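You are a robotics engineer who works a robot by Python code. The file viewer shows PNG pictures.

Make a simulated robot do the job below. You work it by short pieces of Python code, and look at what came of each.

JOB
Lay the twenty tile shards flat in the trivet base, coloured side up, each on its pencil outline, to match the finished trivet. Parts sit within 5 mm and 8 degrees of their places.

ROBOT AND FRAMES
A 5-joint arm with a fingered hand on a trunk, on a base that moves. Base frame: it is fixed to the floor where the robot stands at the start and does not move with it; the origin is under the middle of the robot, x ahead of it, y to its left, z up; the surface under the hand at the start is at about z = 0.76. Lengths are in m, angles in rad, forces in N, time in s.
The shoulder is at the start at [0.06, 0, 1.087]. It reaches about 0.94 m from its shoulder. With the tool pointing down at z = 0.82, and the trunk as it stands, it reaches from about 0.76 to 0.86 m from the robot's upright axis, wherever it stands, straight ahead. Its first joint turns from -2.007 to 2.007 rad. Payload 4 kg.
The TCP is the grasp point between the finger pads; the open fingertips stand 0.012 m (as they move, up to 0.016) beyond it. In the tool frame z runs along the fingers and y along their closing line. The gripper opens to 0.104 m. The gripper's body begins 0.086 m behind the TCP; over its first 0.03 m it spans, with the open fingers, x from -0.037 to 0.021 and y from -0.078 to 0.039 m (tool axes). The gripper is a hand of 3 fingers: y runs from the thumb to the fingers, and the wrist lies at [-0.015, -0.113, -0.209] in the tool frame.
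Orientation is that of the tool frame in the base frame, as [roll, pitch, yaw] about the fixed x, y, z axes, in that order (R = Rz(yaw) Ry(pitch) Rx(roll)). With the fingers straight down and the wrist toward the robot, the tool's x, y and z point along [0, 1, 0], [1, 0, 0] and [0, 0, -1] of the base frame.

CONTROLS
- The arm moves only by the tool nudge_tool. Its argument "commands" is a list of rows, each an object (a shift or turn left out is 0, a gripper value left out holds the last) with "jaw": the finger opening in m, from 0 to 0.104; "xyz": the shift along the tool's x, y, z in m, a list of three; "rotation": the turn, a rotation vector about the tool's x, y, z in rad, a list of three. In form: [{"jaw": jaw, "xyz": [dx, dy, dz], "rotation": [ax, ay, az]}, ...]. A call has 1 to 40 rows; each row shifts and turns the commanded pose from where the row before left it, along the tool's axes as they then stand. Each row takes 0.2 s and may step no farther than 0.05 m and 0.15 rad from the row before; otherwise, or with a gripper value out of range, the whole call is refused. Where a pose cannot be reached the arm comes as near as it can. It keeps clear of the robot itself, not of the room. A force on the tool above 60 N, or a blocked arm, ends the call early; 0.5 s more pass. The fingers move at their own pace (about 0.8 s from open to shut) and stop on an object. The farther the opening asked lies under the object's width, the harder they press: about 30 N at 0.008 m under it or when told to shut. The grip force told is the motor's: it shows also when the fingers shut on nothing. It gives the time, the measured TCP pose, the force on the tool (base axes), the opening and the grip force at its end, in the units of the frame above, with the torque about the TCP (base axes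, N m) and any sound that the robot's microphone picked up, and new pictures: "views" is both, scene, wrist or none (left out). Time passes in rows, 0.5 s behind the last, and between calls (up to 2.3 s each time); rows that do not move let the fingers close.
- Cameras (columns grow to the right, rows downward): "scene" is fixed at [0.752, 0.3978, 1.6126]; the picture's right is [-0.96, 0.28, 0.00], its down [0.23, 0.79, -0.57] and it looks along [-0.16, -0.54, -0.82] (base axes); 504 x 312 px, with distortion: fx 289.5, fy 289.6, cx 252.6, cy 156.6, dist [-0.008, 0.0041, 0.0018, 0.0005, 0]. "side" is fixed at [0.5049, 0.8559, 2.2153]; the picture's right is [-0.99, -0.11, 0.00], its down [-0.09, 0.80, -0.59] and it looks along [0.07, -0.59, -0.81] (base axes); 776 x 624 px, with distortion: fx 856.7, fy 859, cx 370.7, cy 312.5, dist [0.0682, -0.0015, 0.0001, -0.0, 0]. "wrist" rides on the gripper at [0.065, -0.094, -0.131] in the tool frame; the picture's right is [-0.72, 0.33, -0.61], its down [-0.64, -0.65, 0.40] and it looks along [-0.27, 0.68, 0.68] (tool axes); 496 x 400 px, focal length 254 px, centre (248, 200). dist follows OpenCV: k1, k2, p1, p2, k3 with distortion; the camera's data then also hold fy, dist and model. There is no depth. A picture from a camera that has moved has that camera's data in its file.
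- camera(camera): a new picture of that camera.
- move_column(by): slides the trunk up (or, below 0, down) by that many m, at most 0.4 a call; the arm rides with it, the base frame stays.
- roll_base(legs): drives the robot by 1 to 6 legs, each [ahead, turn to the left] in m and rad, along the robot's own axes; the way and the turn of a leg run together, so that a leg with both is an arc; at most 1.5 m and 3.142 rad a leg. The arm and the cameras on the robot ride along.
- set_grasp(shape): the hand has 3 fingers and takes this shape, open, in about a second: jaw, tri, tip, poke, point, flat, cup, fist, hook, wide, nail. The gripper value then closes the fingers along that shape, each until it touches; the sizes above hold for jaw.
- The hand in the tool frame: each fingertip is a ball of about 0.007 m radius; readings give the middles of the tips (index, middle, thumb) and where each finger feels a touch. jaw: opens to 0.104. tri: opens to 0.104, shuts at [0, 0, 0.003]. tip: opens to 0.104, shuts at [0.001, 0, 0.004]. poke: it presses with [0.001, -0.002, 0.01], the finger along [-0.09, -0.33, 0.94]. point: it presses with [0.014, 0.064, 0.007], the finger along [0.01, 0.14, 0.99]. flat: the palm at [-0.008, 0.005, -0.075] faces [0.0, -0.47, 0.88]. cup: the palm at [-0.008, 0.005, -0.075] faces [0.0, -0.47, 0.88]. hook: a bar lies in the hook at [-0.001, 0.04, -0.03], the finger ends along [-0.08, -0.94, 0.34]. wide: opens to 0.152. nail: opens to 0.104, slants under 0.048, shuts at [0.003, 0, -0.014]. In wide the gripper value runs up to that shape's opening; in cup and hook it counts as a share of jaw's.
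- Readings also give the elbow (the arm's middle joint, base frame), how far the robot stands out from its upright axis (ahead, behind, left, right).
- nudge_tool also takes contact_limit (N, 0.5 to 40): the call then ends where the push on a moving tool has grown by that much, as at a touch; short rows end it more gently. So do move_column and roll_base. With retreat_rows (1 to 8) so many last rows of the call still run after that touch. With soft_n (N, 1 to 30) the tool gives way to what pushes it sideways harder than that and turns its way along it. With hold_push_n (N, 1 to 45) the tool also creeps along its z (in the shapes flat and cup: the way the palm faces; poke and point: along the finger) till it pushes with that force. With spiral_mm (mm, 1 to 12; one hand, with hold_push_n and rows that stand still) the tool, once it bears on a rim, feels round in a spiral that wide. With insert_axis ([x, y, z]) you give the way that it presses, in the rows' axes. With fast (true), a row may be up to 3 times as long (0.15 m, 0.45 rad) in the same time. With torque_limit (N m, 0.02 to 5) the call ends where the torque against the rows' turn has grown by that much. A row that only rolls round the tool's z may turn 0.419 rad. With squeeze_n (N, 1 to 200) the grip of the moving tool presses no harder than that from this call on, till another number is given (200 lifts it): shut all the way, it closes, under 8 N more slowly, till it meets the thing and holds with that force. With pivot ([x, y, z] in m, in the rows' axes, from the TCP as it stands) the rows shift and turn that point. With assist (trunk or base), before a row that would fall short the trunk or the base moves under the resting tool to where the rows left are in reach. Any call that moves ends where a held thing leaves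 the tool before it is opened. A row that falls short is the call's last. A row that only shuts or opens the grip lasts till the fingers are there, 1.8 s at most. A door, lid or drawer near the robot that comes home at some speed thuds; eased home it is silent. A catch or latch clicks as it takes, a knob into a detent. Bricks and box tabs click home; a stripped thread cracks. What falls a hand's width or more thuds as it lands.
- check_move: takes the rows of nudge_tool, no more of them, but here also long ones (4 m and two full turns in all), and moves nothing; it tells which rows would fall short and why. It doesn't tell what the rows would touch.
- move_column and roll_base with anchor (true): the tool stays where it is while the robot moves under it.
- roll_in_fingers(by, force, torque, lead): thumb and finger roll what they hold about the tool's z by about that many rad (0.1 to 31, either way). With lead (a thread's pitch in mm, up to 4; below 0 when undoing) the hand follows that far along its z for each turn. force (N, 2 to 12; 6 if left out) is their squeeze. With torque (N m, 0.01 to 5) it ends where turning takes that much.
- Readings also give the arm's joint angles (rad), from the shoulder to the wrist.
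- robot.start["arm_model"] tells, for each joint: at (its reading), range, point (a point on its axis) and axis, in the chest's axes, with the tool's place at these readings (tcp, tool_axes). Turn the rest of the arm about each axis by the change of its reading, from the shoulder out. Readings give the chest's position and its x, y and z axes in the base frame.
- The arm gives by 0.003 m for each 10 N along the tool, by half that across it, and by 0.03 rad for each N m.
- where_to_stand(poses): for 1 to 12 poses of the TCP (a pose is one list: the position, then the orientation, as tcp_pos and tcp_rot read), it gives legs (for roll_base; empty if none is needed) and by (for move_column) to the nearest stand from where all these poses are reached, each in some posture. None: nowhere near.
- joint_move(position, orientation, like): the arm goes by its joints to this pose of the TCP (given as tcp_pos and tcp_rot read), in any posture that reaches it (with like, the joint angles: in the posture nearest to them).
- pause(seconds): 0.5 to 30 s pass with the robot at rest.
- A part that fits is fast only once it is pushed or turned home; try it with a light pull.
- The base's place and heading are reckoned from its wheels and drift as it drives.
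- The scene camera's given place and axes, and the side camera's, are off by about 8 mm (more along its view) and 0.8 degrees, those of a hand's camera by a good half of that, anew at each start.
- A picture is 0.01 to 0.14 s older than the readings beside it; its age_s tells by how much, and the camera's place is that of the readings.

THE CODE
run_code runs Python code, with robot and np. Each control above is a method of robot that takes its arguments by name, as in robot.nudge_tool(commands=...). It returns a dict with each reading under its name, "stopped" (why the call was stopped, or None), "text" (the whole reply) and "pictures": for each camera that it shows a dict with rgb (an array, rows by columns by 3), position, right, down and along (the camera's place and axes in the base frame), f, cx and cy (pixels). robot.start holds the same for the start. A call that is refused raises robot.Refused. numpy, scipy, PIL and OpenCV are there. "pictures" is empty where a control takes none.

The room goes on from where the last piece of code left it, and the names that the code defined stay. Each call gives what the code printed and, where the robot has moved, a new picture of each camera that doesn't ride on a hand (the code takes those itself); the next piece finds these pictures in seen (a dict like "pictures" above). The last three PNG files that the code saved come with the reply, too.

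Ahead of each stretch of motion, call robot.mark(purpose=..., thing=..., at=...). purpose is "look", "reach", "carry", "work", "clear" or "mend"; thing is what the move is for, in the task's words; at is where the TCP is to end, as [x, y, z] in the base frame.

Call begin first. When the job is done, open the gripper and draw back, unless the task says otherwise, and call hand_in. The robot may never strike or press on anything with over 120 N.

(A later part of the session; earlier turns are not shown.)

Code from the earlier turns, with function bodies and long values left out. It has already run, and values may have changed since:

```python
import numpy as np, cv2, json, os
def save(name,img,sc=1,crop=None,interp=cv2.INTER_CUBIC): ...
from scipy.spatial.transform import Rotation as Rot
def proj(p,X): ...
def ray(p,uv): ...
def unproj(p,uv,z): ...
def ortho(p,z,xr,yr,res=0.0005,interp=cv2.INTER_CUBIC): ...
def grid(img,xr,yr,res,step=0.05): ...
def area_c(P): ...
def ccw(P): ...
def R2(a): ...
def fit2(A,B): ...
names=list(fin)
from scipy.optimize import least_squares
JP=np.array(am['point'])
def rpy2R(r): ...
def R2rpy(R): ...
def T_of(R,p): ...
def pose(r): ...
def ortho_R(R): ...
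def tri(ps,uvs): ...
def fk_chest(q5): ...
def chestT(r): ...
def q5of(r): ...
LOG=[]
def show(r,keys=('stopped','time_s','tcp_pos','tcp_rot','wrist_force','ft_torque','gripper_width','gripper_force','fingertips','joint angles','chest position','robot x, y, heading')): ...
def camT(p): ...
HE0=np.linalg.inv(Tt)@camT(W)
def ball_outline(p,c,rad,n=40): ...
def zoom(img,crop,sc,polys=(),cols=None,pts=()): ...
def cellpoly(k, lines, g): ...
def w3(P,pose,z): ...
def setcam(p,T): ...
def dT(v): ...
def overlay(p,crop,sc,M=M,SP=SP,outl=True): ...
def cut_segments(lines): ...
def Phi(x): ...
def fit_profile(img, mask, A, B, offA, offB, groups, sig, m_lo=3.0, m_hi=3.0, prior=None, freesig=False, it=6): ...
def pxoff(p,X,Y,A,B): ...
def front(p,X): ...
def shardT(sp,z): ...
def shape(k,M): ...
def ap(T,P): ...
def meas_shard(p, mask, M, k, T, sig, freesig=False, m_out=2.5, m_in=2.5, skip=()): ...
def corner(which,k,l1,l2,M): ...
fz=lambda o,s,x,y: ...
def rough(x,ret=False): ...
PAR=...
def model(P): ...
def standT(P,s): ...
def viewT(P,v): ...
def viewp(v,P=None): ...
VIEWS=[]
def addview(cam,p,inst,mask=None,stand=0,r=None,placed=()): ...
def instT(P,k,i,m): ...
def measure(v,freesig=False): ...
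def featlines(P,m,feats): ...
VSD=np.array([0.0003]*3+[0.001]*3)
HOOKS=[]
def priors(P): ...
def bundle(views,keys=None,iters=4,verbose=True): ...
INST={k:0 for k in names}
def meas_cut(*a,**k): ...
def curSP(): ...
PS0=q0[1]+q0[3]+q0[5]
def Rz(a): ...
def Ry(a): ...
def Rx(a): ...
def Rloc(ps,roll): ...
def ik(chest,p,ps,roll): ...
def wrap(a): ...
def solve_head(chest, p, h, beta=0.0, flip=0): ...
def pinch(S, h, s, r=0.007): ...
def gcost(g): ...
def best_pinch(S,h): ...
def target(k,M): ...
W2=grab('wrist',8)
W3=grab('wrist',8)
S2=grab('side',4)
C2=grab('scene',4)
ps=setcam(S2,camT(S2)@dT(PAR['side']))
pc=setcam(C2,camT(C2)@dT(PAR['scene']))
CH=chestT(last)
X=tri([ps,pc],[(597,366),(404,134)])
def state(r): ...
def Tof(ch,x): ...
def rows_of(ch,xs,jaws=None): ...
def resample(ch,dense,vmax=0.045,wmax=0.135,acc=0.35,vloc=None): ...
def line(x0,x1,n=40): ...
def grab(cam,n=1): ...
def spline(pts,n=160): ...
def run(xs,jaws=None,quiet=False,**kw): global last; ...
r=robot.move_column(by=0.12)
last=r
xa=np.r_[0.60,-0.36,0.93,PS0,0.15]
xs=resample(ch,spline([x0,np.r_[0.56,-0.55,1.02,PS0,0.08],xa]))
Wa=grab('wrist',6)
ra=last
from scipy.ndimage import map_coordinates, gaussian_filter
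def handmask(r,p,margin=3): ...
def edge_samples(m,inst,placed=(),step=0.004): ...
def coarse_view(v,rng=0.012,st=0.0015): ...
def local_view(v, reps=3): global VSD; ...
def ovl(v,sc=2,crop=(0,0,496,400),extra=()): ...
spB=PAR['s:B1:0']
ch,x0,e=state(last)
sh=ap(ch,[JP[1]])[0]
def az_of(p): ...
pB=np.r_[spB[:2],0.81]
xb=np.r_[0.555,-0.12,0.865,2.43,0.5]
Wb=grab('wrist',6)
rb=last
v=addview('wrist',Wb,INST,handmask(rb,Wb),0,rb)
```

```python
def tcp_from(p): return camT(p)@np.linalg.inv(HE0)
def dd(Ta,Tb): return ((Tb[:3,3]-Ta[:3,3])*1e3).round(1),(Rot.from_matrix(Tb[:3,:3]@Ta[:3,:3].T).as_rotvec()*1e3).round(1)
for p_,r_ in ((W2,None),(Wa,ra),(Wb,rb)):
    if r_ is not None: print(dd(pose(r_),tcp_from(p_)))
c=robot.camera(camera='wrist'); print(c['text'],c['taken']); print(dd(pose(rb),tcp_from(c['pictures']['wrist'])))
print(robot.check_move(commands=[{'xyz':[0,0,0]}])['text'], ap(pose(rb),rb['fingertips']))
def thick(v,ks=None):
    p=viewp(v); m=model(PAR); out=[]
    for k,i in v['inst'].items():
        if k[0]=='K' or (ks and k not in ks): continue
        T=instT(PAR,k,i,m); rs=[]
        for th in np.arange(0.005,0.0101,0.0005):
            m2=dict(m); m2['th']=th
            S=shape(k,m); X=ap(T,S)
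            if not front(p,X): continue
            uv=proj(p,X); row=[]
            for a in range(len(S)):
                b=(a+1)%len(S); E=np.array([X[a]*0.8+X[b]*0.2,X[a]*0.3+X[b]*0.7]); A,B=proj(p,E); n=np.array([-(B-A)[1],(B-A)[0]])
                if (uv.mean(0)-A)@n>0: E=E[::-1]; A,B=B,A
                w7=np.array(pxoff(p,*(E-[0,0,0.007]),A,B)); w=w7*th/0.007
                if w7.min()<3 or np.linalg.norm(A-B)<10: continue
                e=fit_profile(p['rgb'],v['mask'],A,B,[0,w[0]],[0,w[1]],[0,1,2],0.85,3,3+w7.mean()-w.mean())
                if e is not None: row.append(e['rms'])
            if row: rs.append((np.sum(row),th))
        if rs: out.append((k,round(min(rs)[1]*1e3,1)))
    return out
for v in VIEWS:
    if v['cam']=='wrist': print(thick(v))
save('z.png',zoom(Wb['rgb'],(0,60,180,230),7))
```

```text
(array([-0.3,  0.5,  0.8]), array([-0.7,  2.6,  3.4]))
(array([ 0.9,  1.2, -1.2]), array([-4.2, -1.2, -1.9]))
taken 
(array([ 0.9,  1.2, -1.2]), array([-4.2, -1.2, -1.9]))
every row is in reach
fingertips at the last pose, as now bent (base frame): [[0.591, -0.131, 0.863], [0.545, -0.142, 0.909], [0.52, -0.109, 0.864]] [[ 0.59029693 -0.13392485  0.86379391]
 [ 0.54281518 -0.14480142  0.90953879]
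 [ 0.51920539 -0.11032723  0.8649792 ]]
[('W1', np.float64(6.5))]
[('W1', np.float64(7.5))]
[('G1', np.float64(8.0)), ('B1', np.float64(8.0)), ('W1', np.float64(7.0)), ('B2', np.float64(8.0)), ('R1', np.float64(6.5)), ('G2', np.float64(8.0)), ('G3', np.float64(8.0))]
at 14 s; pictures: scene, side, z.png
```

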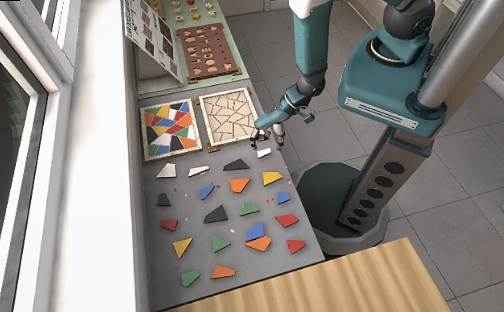

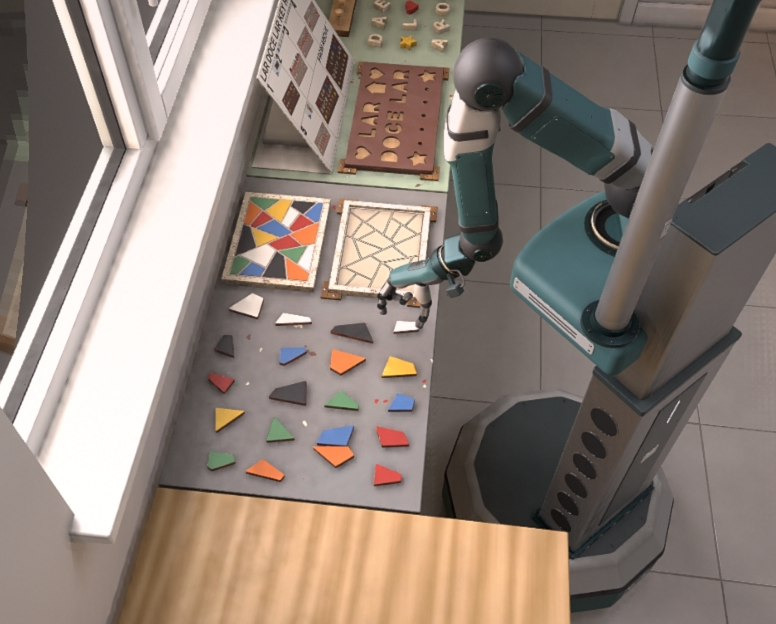

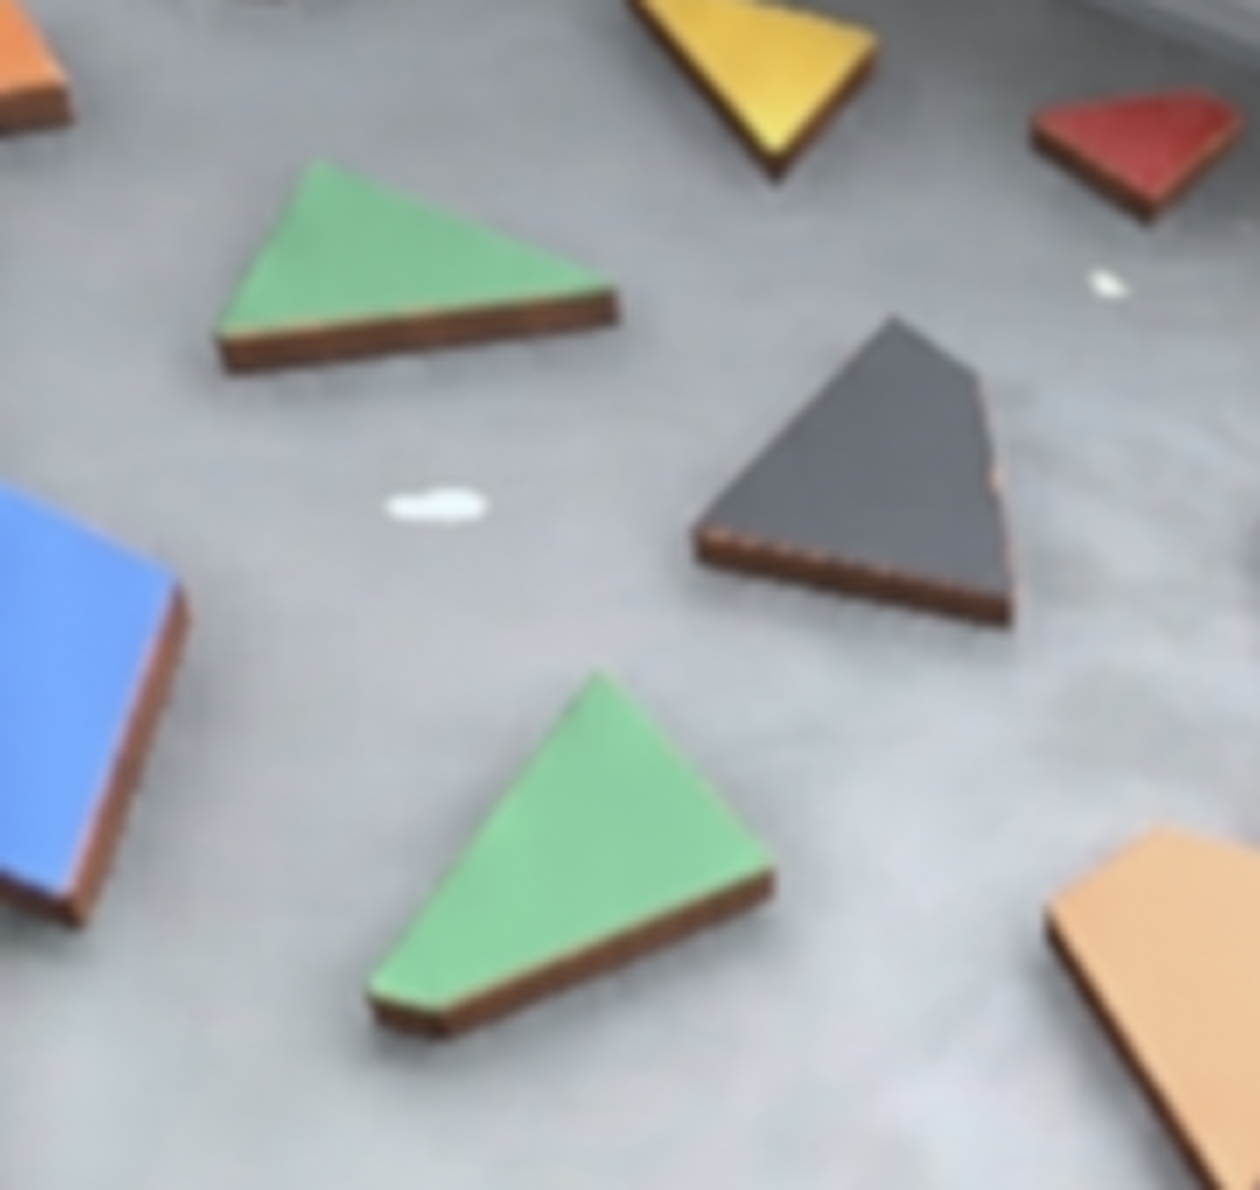

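```python
def priors(P):
    r=[]
    for c in ('wrist','side','scene'):
        s=0.6 if c=='wrist' else 1
        r+=list(P[c][:3]/np.array([0.006,0.006,0.012])/s)+list(P[c][3:]/0.01/s)
    for k in P:
        if k[:2]=='v:': r+=list(P[k]/VSD)
    z=P['z']; r+=[(z[2]-z[0]-0.008)/0.003,(z[3]-z[2]-z[1])/0.002,(z[1]-0.0078)/0.0002]
    for h in HOOKS: r+=list(h(P))
    return np.array(r)
VSD=np.array([0.0005]*3+[0.0015]*3)
PAR['z'][0]-=0.0078-PAR['z'][1]; PAR['z'][1]=0.0078
for v in VIEWS: measure(v)
bundle(VIEWS,iters=2); M=model(PAR)
spB=PAR['s:B1:0']; S=shape('B1',M)@R2(spB[2]).T
for a in range(-48,-25,3):
    g=best_pinch(S,az_of(spB)+np.radians(a)); print(a,round(gcost(g),1),np.degrees(g['ob']).round(0),round(g['w'],4),round(g['off'],4),round(g['corner'],4))
gB=best_pinch(S,az_of(spB)+np.radians(-40))
pB=np.r_[spB[:2]+gB['mid'],M['zt']+0.04]; ch,x0,e=state(last); oB,_=solve_head(ch,pB,gB['h'])
xs=resample(ch,spline([x0,np.r_[(x0[:2]*0.35+pB[:2]*0.65),0.835,x0[3:]*0.35+oB*0.65],np.r_[pB,oB]]))
r=run(xs,[None]+[0.058]*(len(xs)-1),views='wrist')
print((np.linalg.inv(pose(r))@camT(r['pictures']['wrist'])).round(4))
Wc=grab('wrist',6); rc=last; print(dd(pose(rc),tcp_from(Wc)))
v=addview('wrist',Wc,INST,handmask(rc,Wc),0,rc); print(coarse_view(v,0.006)); local_view(v); print(PAR['v:%d'%v['id']])
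bundle(VIEWS,iters=3); M=model(PAR)
save('ov2.png',ovl(v))
```

```text
0 wrist: base n31 mad 0.04  fin n33 mad 0.17  shard n4 mad 0.09  [-0.   0.   0.1 -0.9  0.1 -0.9]
1 side: base n33 mad 0.06  fin n33 mad 0.14  shard n70 mad 0.07  
2 scene: fin n2 mad 0.09  shard n62 mad 0.09  
3 wrist: base n28 mad 0.05  fin n33 mad 0.16  shard n4 mad 0.11  [ 0.3 -0.1 -0.1 -0.3  0.5 -0.1]
4 wrist: base n4 mad 0.05  fin n2 mad 0.23  shard n62 mad 0.12  [-0.3  0.   0.1  1.6 -0.6  0.5]
wrist [-1.59 -1.29  7.15  5.74 -1.26 -8.21] +- [1.82 2.41 2.35 1.61 1.63 1.98]
side [-1.38  0.83  2.53 -0.95  1.5  -1.31] +- [2.87 2.53 4.09 0.78 1.63 2.08]
scene [ 0.03 -4.91 17.98 -2.43  3.7  -1.3 ] +- [2.43 2.53 2.71 1.72 2.14 2.22]
hw [ 84.99 114.82] +- [0.27 0.36]
g [1.51] +- [0.02]
z [761.17   7.79 770.86 778.44] +- [3.58 0.2  3.59 3.56]
base [ 617.98 -367.62   -1.25] +- [1.82 1.74 2.69]
fin [ 848.24 -368.06   -2.38] +- [1.94 2.02 2.68]
-48 14.2 [ 0. 14.] 0.0396 -0.0032 0.0067
-45 10.1 [-4. 10.] 0.0399 -0.0012 0.0062
-42 8.1 [-8.  6.] 0.04 -0.0001 0.0067
-39 12.1 [-12.   2.] 0.0406 0.0019 0.0062
-36 16.1 [-16.  -2.] 0.0411 0.0029 0.0067
-33 20.0 [-20.  -6.] 0.0418 0.0039 0.0072
-30 23.9 [-24. -10.] 0.0424 0.0038 0.0087
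-27 27.7 [-28. -14.] 0.0432 0.0038 0.0103
n6 err mm/mrad [  15.  -116.    58.5   98.6 -260.3] off [ 1.6  2.2 -1.5]
stopped None; time_s 14.9; tcp_pos [0.5508, -0.1008, 0.8597]; tcp_rot [3.137, -0.353, 1.28]; wrist_force [-0.1, 0.6, -0.5]; ft_torque [0.03, 0.02, 0.0]; gripper_width 0.0578; gripper_force 0.0; fingertips [[0.0005, 0.035, 0.0049], [-0.0098, -0.0046, -0.0472], [-0.0007, -0.0371, 0.0026]]; joint angles [-0.918, 0.845, 0.0, 2.517, 0.0, -0.949, 0.546]; chest position [0.1384, -0.1386, 1.2067]; robot x, y, heading [0.1378, -0.1389, -0.783]
[[-0.7194 -0.6404 -0.269   0.066 ]
 [ 0.3248 -0.6524  0.6847 -0.0931]
 [-0.614   0.4053  0.6774 -0.1311]
 [ 0.      0.      0.      1.    ]]
(array([ 0.6,  1.3, -0.6]), array([-1.5, -1. ,  1.2]))
(np.float32(19.788567), np.float32(12.77852), np.float64(-0.0015000000000000013), np.float64(-1.734723475976807e-18))
[-0.00101842 -0.00041466  0.00090504  0.0021267   0.00106142  0.0008481 ]
0 wrist: base n31 mad 0.04  fin n33 mad 0.15  shard n4 mad 0.08  [-0.1  0.   0.1 -1.   0.3 -1.2]
1 side: base n33 mad 0.05  fin n33 mad 0.16  shard n70 mad 0.09  
2 scene: fin n2 mad 0.09  shard n62 mad 0.10  
3 wrist: base n28 mad 0.05  fin n33 mad 0.14  shard n4 mad 0.10  [ 0.3 -0.1 -0.1 -0.5  0.6 -0.5]
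4 wrist: base n4 mad 0.04  fin n2 mad 0.23  shard n62 mad 0.09  [ 0.2  0.2 -0.3  0.8 -1.1  0.3]
5 wrist: base n4 mad 0.07  shard n63 mad 0.12  [-0.4 -0.2  0.4  1.1  0.1  0.8]
wrist [-1.1  -0.73  8.73  6.24 -1.21 -8.62] +- [1.71 2.36 2.14 1.37 1.52 1.84]
side [-0.74  1.42  3.49 -0.4   1.13 -1.87] +- [2.74 2.44 3.59 0.72 1.53 1.96]
scene [-0.17 -5.11 19.08 -2.26  3.43 -1.85] +- [2.4  2.44 2.43 1.64 2.07 2.1 ]
hw [ 85.02 114.89] +- [0.24 0.32]
g [1.51] +- [0.02]
z [759.87   7.79 769.67 777.24] +- [3.4  0.2  3.41 3.37]
base [ 6.1826e+02 -3.6920e+02  5.0000e-01] +- [1.75 1.61 2.51]
fin [ 8.4866e+02 -3.6949e+02 -4.2000e-01] +- [1.85 1.91 2.5 ]
at 15 s; pictures: scene, side, ov2.png
```

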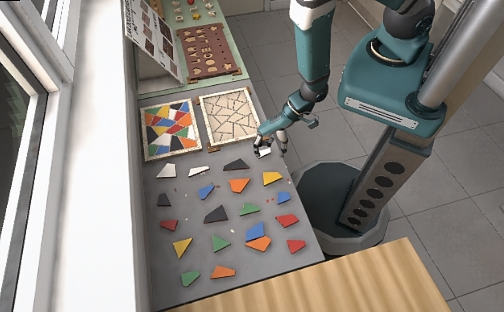

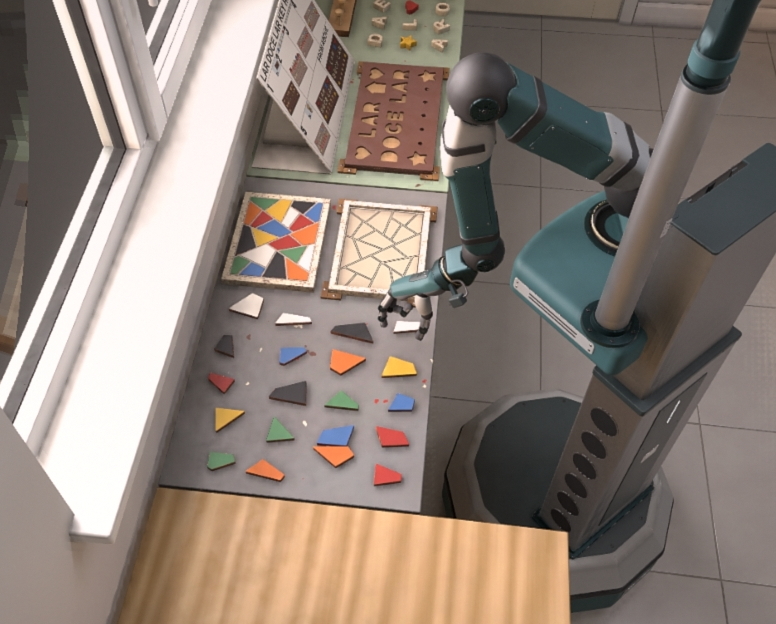

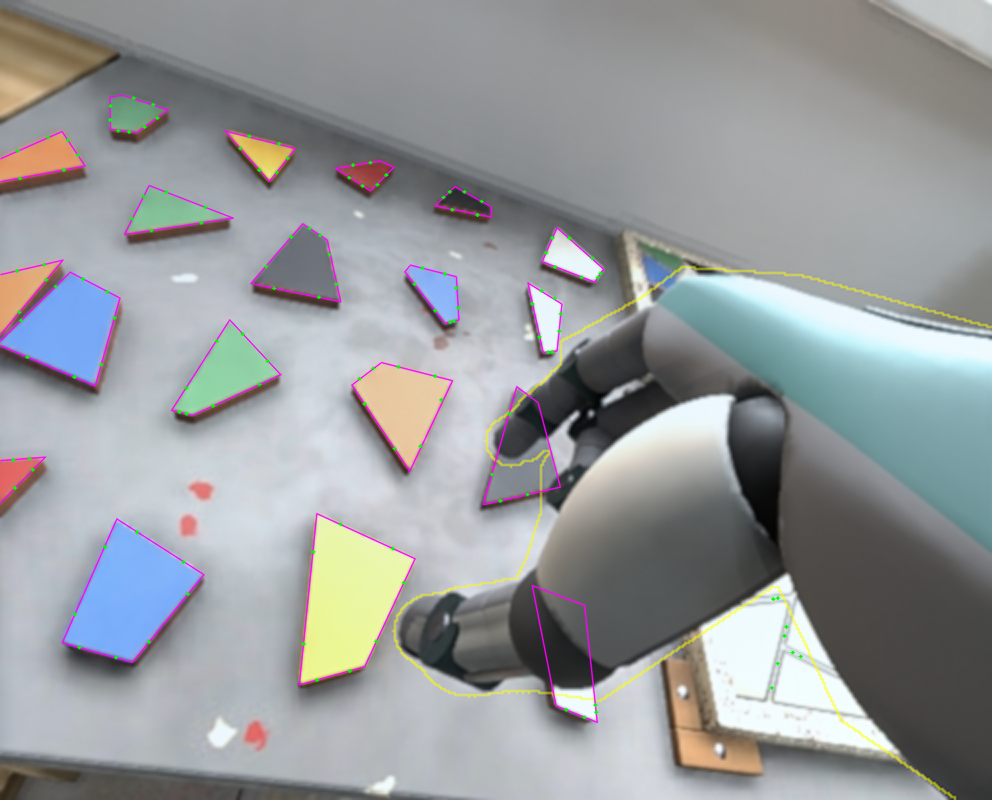

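```python
print(last['text'])
xs=LOG[-1][0]
for x in xs: print(x.round(3),ik(ch,x[:3],x[3],x[4])[0].round(3))
ch,x0,e=state(last)
xs=resample(ch,line(x0,xs[-1])); print(robot.check_move(commands=rows_of(ch,xs))['text'])
```

```text
time_s: 14.9
tcp_pos: [0.5508, -0.1008, 0.8597]
tcp_rot: [3.137, -0.353, 1.28]
wrist_force: [-0.1, 0.6, -0.5]
ft_torque: [0.03, 0.02, 0.0]
gripper_width: 0.0578
gripper_force: 0.0
shape: tip
fingertips: [[0.0005, 0.035, 0.0049], [-0.0098, -0.0046, -0.0472], [-0.0007, -0.0371, 0.0026]]
joint angles: [-0.918, 0.845, 0.0, 2.517, 0.0, -0.949, 0.546]
elbow: [0.4579, -0.1435, 1.4033]
out of reach, approached as far as the arm can: row 2 (row 2: the arm would meet the robot's body; short by 0.017 m and 0.035 rad)
joints allow a turn about the tool's z of: [0.0, 0.0]
trunk travel left (down, up): [-0.72, 0.27]
robot x, y, heading: [0.1378, -0.1389, -0.783]
stands out: [0.325, 0.286, 0.349, 0.326]
chest position: [0.1384, -0.1386, 1.2067]
chest axes: [[0.7085, -0.7057, -0.0001], [0.7057, 0.7085, 0.0], [0.0001, -0.0001, 1.0]]
[ 0.554 -0.123  0.868  2.432  0.49 ] [-0.856  0.795  2.526 -0.889  0.49 ]
[ 0.553 -0.111  0.864  2.422  0.519] [-0.889  0.82   2.523 -0.921  0.519]
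[ 0.549 -0.085  0.856  2.4    0.577] [-0.954  0.87   2.51  -0.98   0.577]
[ 0.545 -0.05   0.843  2.37   0.656] [-1.042  0.943  2.479 -1.052  0.656]
[ 0.54  -0.017  0.825  2.342  0.73 ] [-1.123  1.028  2.428 -1.113  0.73 ]
[0.537 0.005 0.809 2.324 0.78 ] [-1.175  1.097  2.378 -1.151  0.78 ]
[0.536 0.015 0.801 2.315 0.803] [-1.199  1.131  2.351 -1.166  0.803]
would fall short: row 1, 2, 3, 4, 5 (row 1: the arm would meet the robot's body; short by 0.014 m and 0.017 rad; the last pose is in reach with the trunk moved by 0.05 m; with assist the robot looks for a place from which the rows are in reach)
fingertips at the last pose, as now bent (base frame): [[0.573, 0.012, 0.798], [0.527, -0.014, 0.837], [0.501, 0.026, 0.799]]
at 15 s; pictures: scene, side
```

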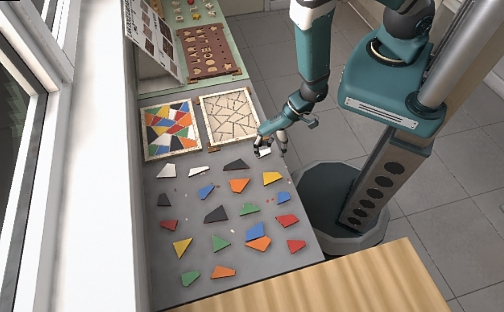

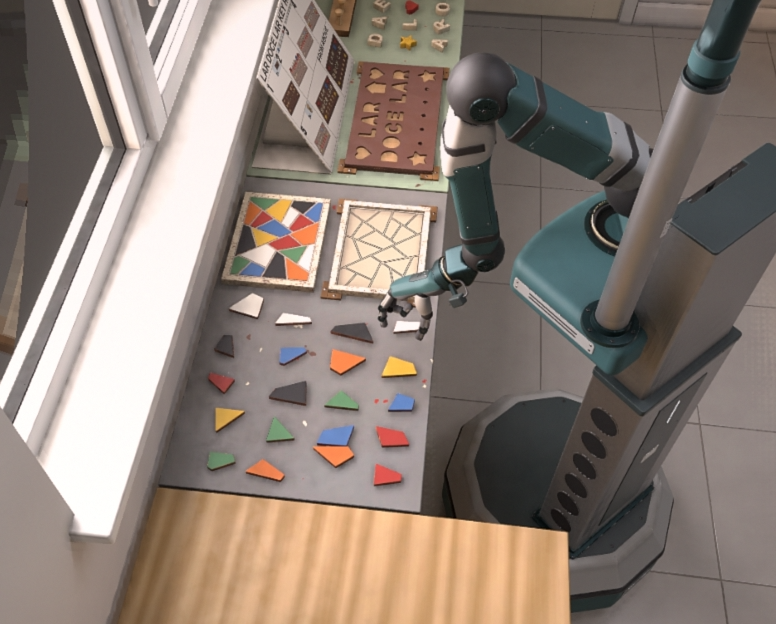

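```python
ch,x0,e=state(last); q_now=q5of(last)
def x_of_q(ch,q): return np.r_[(ch@fk_chest(q))[:3,3],q[1:4].sum(),q[4]]
def reach_test(qs):
    qs=[q_now,np.array([q_now[0],q_now[1]-0.1,q_now[2]-0.4,q_now[3]+0.5,q_now[4]]),np.array([qs[0][0],0.9,1.6,0.0,qs[0][4]])]+list(qs)
    xs=[x_of_q(ch,qs[0])]
    for a,b in zip(qs[:-1],qs[1:]):
        n=max(1,int(np.ceil(np.abs(b-a).max()/0.2))); xs+=[x_of_q(ch,a+(b-a)*t) for t in np.arange(1,n+1)/n]
    t=robot.check_move(commands=rows_of(ch,xs))['text']; return t
for hd,zs in ((-0.78,1.30),(-0.3,1.25),(0.0,1.25),(0.2,1.25)):
    c2_=T_of(Rz(hd),[0.1384,-0.1386,zs]); s2=ap(c2_,[JP[1]])[0]; out=[]
    for k in ('W2','Y2','B1','R3','R2','G1'):
        for psi in (-45,0,45):
            p=np.r_[PAR['s:%s:0'%k][:2],0.772]; az=np.arctan2(*(p[:2]-s2[:2])[::-1]); o,_=solve_head(c2_,p,az+np.radians(psi))
            a=ik(c2_,p+[0,0,0.05],*o); b=ik(c2_,p,*o)
            if not(a[2] and b[2]): out.append('%s%d:lim'%(k,psi)); continue
            t=reach_test([a[0],b[0]])
            if 'every row' not in t: out.append('%s%d:%s'%(k,psi,'body' if 'body' in t else t[:80]))
    print(hd,zs,out)
```

```text
-0.78 1.3 ['G10:lim']
-0.3 1.25 []
0.0 1.25 []
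0.2 1.25 []
at 15 s; pictures: scene, side
```

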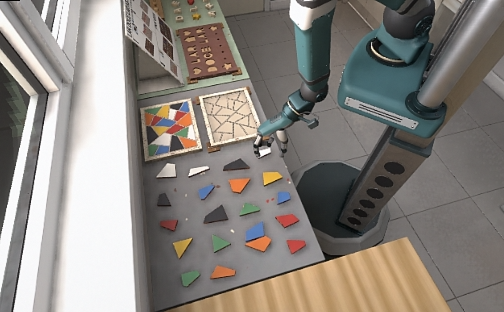

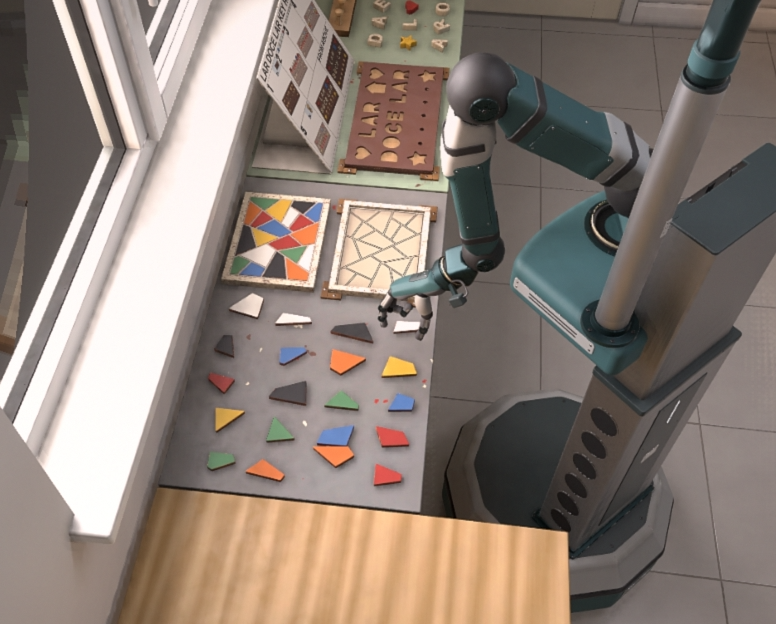

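```python
def cur():
    # settled pose, from the wrist camera's place
    p=robot.camera(camera='wrist')['pictures']['wrist']; T=tcp_from(p); ch=chestT(last); ch[:3,:3]=ortho_R(ch[:3,:3]); q=q5of(last)
    f=lambda x:Rot.from_matrix(ik(ch,T[:3,3],*x)[1][:3,:3].T@T[:3,:3]).as_rotvec()
    o=least_squares(f,[q[1:4].sum(),q[4]]); return ch,np.r_[T[:3,3],o.x]
def run(xs,jaws=None,quiet=False,check=True,**kw):
    global last
    ch=state(last)[0]
    bad=[i for i,x in enumerate(xs) if not ik(ch,x[:3],x[3],x[4])[2]]
    assert not bad,('out of reach',bad)
    rows=rows_of(ch,xs,jaws); assert len(rows)<=40,len(rows)
    if check:
        t=robot.check_move(commands=rows)['text']; assert 'every row is in reach' in t,t
    r=robot.nudge_tool(commands=rows,**kw); last=r; LOG.append((xs,r))
    if not quiet:
        _,x,e=state(r); print('n%d'%len(rows),'err mm/mrad',((x-xs[-1][:5])*1e3).round(1),'off',(e*1e3).round(1),end=' '); show(r,('stopped','time_s','wrist_force','gripper_width','gripper_force','fingertips'))
    skipk=('time_s','tcp_','wrist_force','ft_torque','gripper_','shape','fingertips:','joint angles','elbow','joints allow','trunk travel','robot x','stands out','chest ')
    for l in r['text'].split('\n'):
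        if not l.startswith(skipk): print('   >>',l)
    return r
robot.mark(purpose='reach',thing='small blue shard',at=[float(pB[0]),float(pB[1]),0.772])
last=robot.move_column(by=0.09)
ch,x0=cur(); print(x0,ch[:3,3])
spB=PAR['s:B1:0']; S=shape('B1',M)@R2(spB[2]).T; gB=best_pinch(S,az_of(spB)+np.radians(-41))
pB=np.r_[spB[:2]+gB['mid'],M['zt']+0.04]; oB,_=solve_head(ch,pB,gB['h'])
xs=resample(ch,spline([x0,np.r_[(x0[:2]*0.3+pB[:2]*0.7),0.86,x0[3:]*0.3+oB*0.7],np.r_[pB,oB]]))
r=run(xs,views='wrist')
print((np.linalg.inv(pose(r))@camT(r['pictures']['wrist'])).round(4))
Wc=grab('wrist',6); rc=last; print(dd(pose(rc),tcp_from(Wc)))
v=addview('wrist',Wc,INST,handmask(rc,Wc),0,rc); print(coarse_view(v,0.006)); local_view(v); print(PAR['v:%d'%v['id']])
bundle(VIEWS,iters=3); M=model(PAR)
save('ov2.png',ovl(v))
```

```text
[ 0.55126752 -0.09830652  0.94822888  2.41280279  0.54757759] [ 0.1402 -0.1392  1.2974]
Traceback (most recent call last):
  File "code23", line 28, in <module>
    r=run(xs,views='wrist')
  File "code23", line 14, in run
    t=robot.check_move(commands=rows)['text']; assert 'every row is in reach' in t,t
                                                      ^^^^^^^^^^^^^^^^^^^^^^^^^^^^
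AssertionError: would fall short: row 1, 2, 3, 4, 5, 6 (row 1: the arm would meet the robot's body; short by 0.015 m and 0.017 rad; another posture of the arm reaches the last pose; with assist the robot looks for a place from which the rows are in reach)
fingertips at the last pose, as now bent (base frame): [[0.572, 0.007, 0.798], [0.526, -0.019, 0.836], [0.501, 0.022, 0.799]]
at 17 s; pictures: scene, side
```

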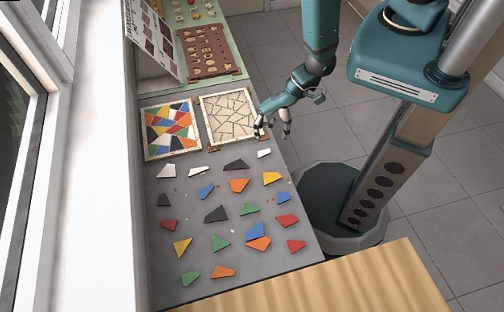

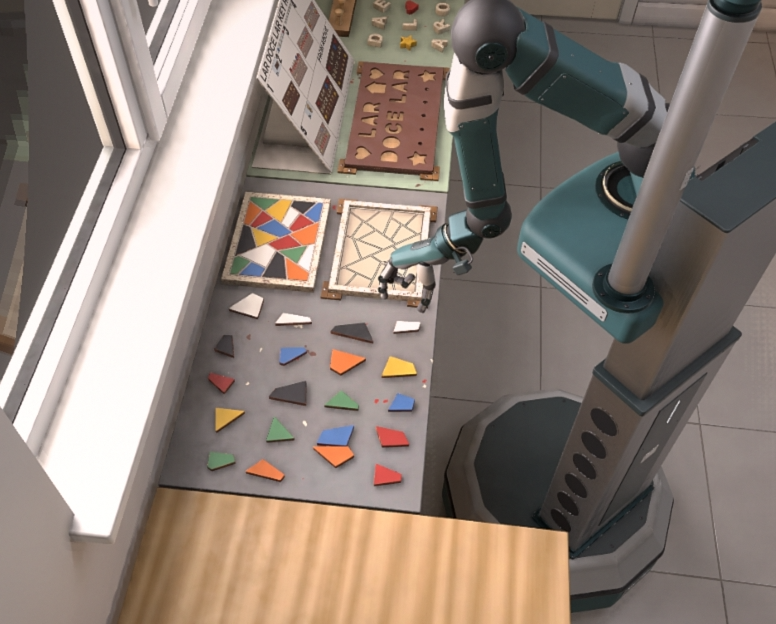

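```python
ch,x0=cur()
xs=resample(ch,spline([x0,np.r_[0.565,-0.05,0.86,x0[3:]*0.6+oB*0.4],np.r_[pB,oB]]))
r=run(xs,views='wrist')
print((np.linalg.inv(pose(r))@camT(r['pictures']['wrist'])).round(4))
Wc=grab('wrist',6); rc=last; print(dd(pose(rc),tcp_from(Wc)))
v=addview('wrist',Wc,INST,handmask(rc,Wc),0,rc); print(coarse_view(v,0.006)); local_view(v); print(PAR['v:%d'%v['id']])
bundle(VIEWS,iters=3); M=model(PAR)
save('ov2.png',ovl(v)); show(last)
```

```text
Traceback (most recent call last):
  File "code24", line 4, in <module>
    r=run(xs,views='wrist')
  File "code23", line 14, in run
    t=robot.check_move(commands=rows)['text']; assert 'every row is in reach' in t,t
                                                      ^^^^^^^^^^^^^^^^^^^^^^^^^^^^
AssertionError: would fall short: row 1, 2, 3, 4, 5, 6 (row 1: the arm would meet the robot's body; short by 0.005 m and 0.0 rad; another posture of the arm reaches the last pose; with assist the robot looks for a place from which the rows are in reach)
fingertips at the last pose, as now bent (base frame): [[0.572, 0.007, 0.798], [0.526, -0.02, 0.836], [0.501, 0.022, 0.799]]
at 17 s; pictures: scene, side
```

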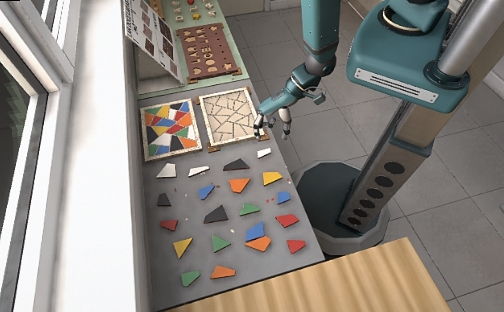

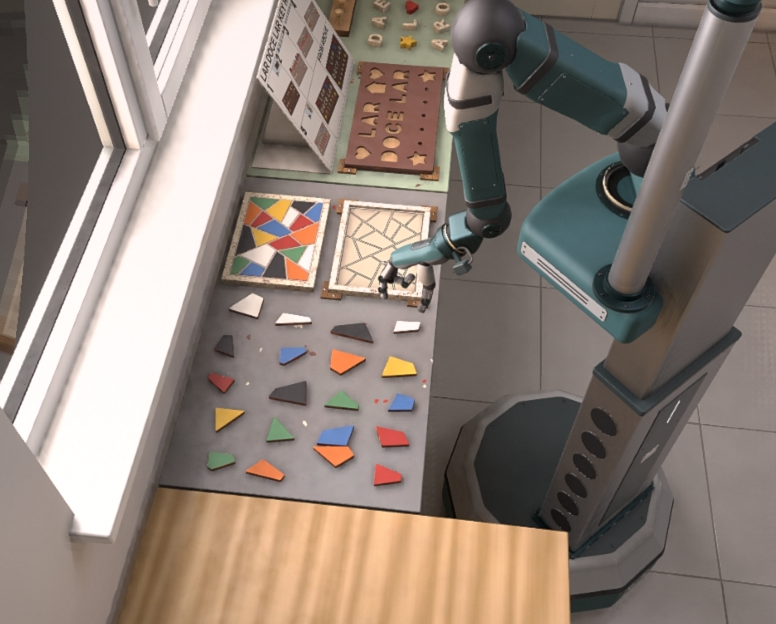

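```python
def okpath(ch,xs):
    if any(not ik(ch,x[:3],x[3],x[4])[2] for x in xs): return False
    return 'every row is in reach' in robot.check_move(commands=rows_of(ch,xs))['text']
ch,x0=cur()
for bx in (0.575,0.585,0.595,0.61,0.63):
    xs=resample(ch,spline([x0,np.r_[bx,-0.06,0.86,x0[3:]*0.7+oB*0.3],np.r_[pB,oB]]))
    if okpath(ch,xs): break
print(bx)
r=run(xs,views='wrist')
print((np.linalg.inv(pose(r))@camT(r['pictures']['wrist'])).round(4))
Wc=grab('wrist',6); rc=last; print(dd(pose(rc),tcp_from(Wc)))
v=addview('wrist',Wc,INST,handmask(rc,Wc),0,rc); print(coarse_view(v,0.006)); local_view(v); print(PAR['v:%d'%v['id']])
bundle(VIEWS,iters=3); M=model(PAR)
save('ov2.png',ovl(v)); show(last)
```

```text
0.575
n7 err mm/mrad [ 1.8 -1.6  0.4 -2.9 -4.4] off [-0.9 -0.7  0.5] stopped None; time_s 18.3; wrist_force [-0.8, 0.6, -0.6]; gripper_width 0.0579; gripper_force 0.1; fingertips [[0.0005, 0.035, 0.0049], [-0.0098, -0.0046, -0.0472], [-0.0007, -0.0371, 0.0026]]
[[-0.7195 -0.6404 -0.2687  0.065 ]
 [ 0.3262 -0.6532  0.6833 -0.0938]
 [-0.6131  0.4039  0.6789 -0.1326]
 [ 0.      0.      0.      1.    ]]
(array([-0.7,  0.2,  0.3]), array([-1. ,  0.3,  2.2]))
(np.float32(20.80502), np.float32(16.011713), np.float64(0.0014999999999999979), np.float64(-1.734723475976807e-18))
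[-0.00096811  0.00092314  0.00090743  0.00060313  0.00180179  0.00212633]
0 wrist: base n31 mad 0.06  fin n33 mad 0.16  shard n4 mad 0.07  [-0.2  0.1  0.3 -1.3  0.1 -1.3]
1 side: base n33 mad 0.05  fin n33 mad 0.16  shard n70 mad 0.09  
2 scene: fin n2 mad 0.09  shard n62 mad 0.10  
3 wrist: base n28 mad 0.06  fin n33 mad 0.13  shard n4 mad 0.11  [ 0.1 -0.2 -0.1 -0.3  0.1 -0.9]
4 wrist: base n4 mad 0.04  fin n2 mad 0.23  shard n62 mad 0.10  [ 0.5  0.1 -0.5  0.7 -1.6 -0.1]
5 wrist: base n4 mad 0.06  shard n63 mad 0.11  [-0.  -0.4  0.2  1.  -0.3  0.4]
6 wrist: fin n7 mad 0.19  shard n54 mad 0.16  [-0.4  0.4  0.3  0.3  1.6  1.4]
wrist [-0.38  0.03  9.11  6.3  -0.95 -8.24] +- [1.29 2.04 1.54 1.08 1.38 1.59]
side [ 0.27  0.66  7.53 -0.34  0.94 -1.95] +- [2.46 1.98 2.94 0.66 1.33 1.7 ]
scene [ 0.11 -5.98 21.46 -2.02  3.41 -1.95] +- [2.33 2.02 1.76 1.56 1.96 1.84]
hw [ 84.92 114.68] +- [0.22 0.29]
g [1.52] +- [0.02]
z [760.27   7.79 770.02 777.62] +- [2.54 0.2  2.54 2.51]
base [ 617.74 -369.73    0.89] +- [1.68 1.47 2.17]
fin [ 8.4764e+02 -3.6998e+02 -1.7000e-01] +- [1.74 1.75 2.14]
stopped None; time_s 18.3; tcp_pos [0.5376, 0.0123, 0.8003]; tcp_rot [3.136, -0.583, 1.354]; wrist_force [-0.8, 0.6, -0.6]; ft_torque [-0.01, 0.0, 0.0]; gripper_width 0.0579; gripper_force 0.1; fingertips [[0.0005, 0.035, 0.0049], [-0.0098, -0.0046, -0.0472], [-0.0007, -0.0371, 0.0026]]; joint angles [-1.192, 1.433, 0.0, 2.115, 0.0, -1.251, 0.827]; chest position [0.1404, -0.1391, 1.2974]; robot x, y, heading [0.1379, -0.1389, -0.783]
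at 18 s; pictures: scene, side, ov2.png
```

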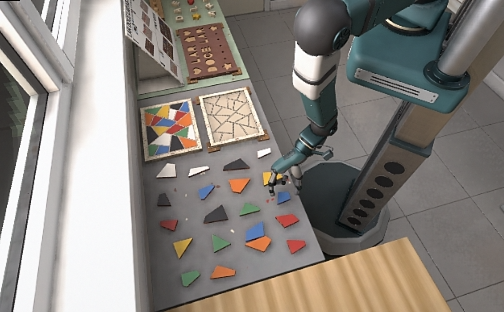

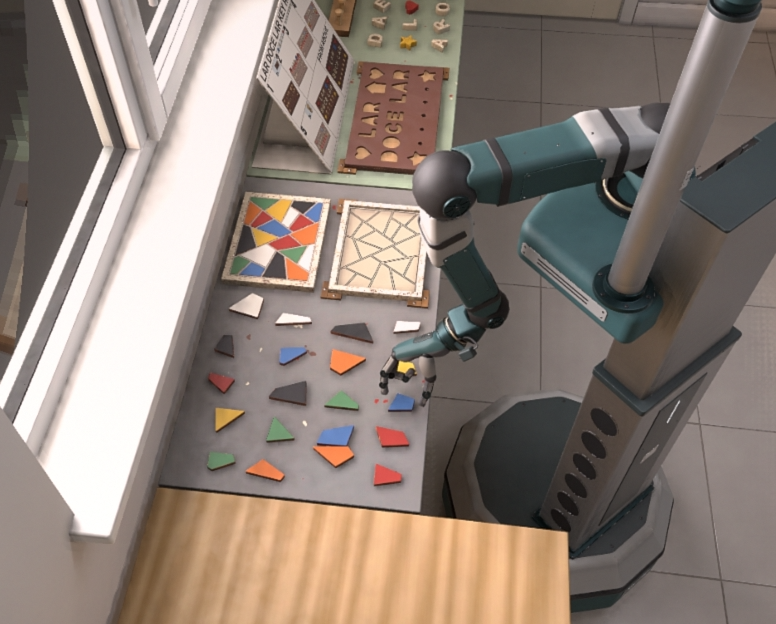

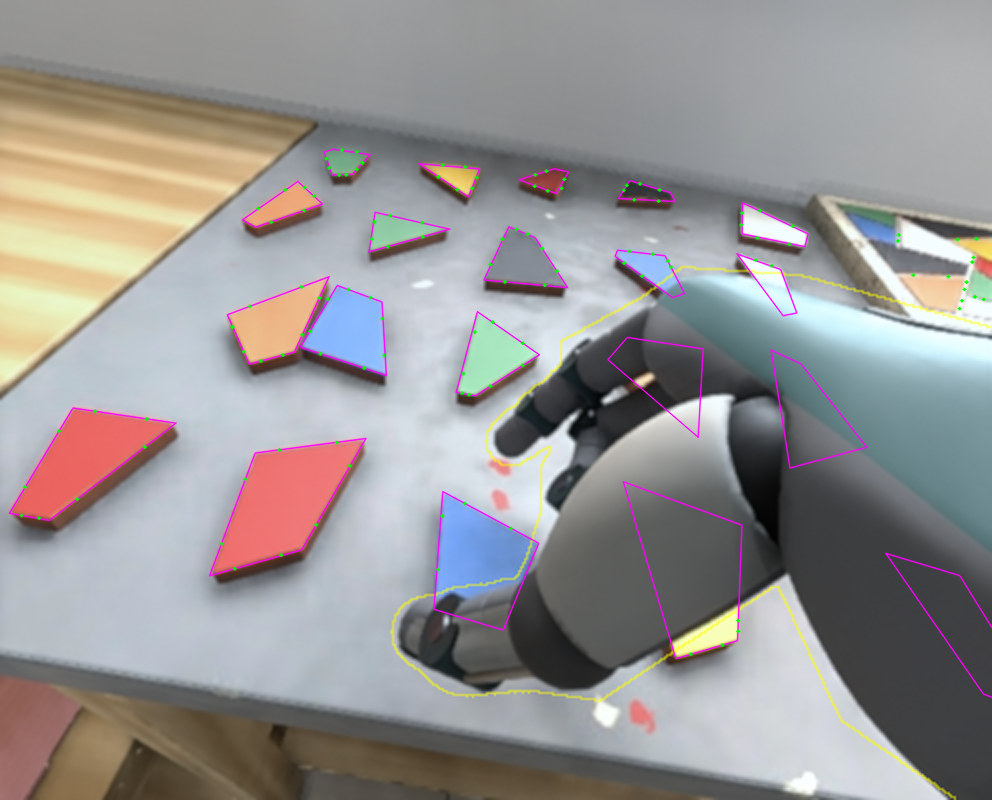

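```python
def toolcam(p): return setcam(p,HE0@dT(PAR['wrist']))
ims=[]
for p_,r_ in ((W3,robot.start),(Wa,ra),(Wc,rc)):
    ft=np.array(r_['fingertips']) if r_ is not robot.start else np.array([[0.0009, 0.058, 0.0028],[0,0,0],[0.0001, -0.0593, 0.002]])
    pc_=toolcam(p_); pl=[ball_outline(pc_,t,0.007) for t in (ft[0],ft[2])]
    g=255*(p_['rgb']/255)**0.6; c1_=proj(pc_,ft[2]).astype(int); c0_=proj(pc_,ft[0]).astype(int)
    ims.append(np.vstack([zoom(g,(c[0]-30,c[1]-32,c[0]+35,c[1]+33),8,pl) for c in (c0_,c1_)]))
save('tips.png',np.hstack(ims))
S3=grab('side',8); C3=grab('scene',8)
ps=setcam(S3,camT(S3)@dT(PAR['side'])); pc=setcam(C3,camT(C3)@dT(PAR['scene']))
Tt=viewT(PAR,VIEWS[-1])@np.linalg.inv(HE0@dT(PAR['wrist'])); tips=ap(Tt,rc['fingertips'])
save('h1.png',np.hstack([zoom(ps['rgb'],(370,355,445,415),10,[ball_outline(ps,t,0.007) for t in tips]),zoom(pc['rgb'],(260,165,314,205),15,[ball_outline(pc,t,0.007) for t in tips])]))
```

```text
at 18 s; pictures: tips.png, h1.png
```

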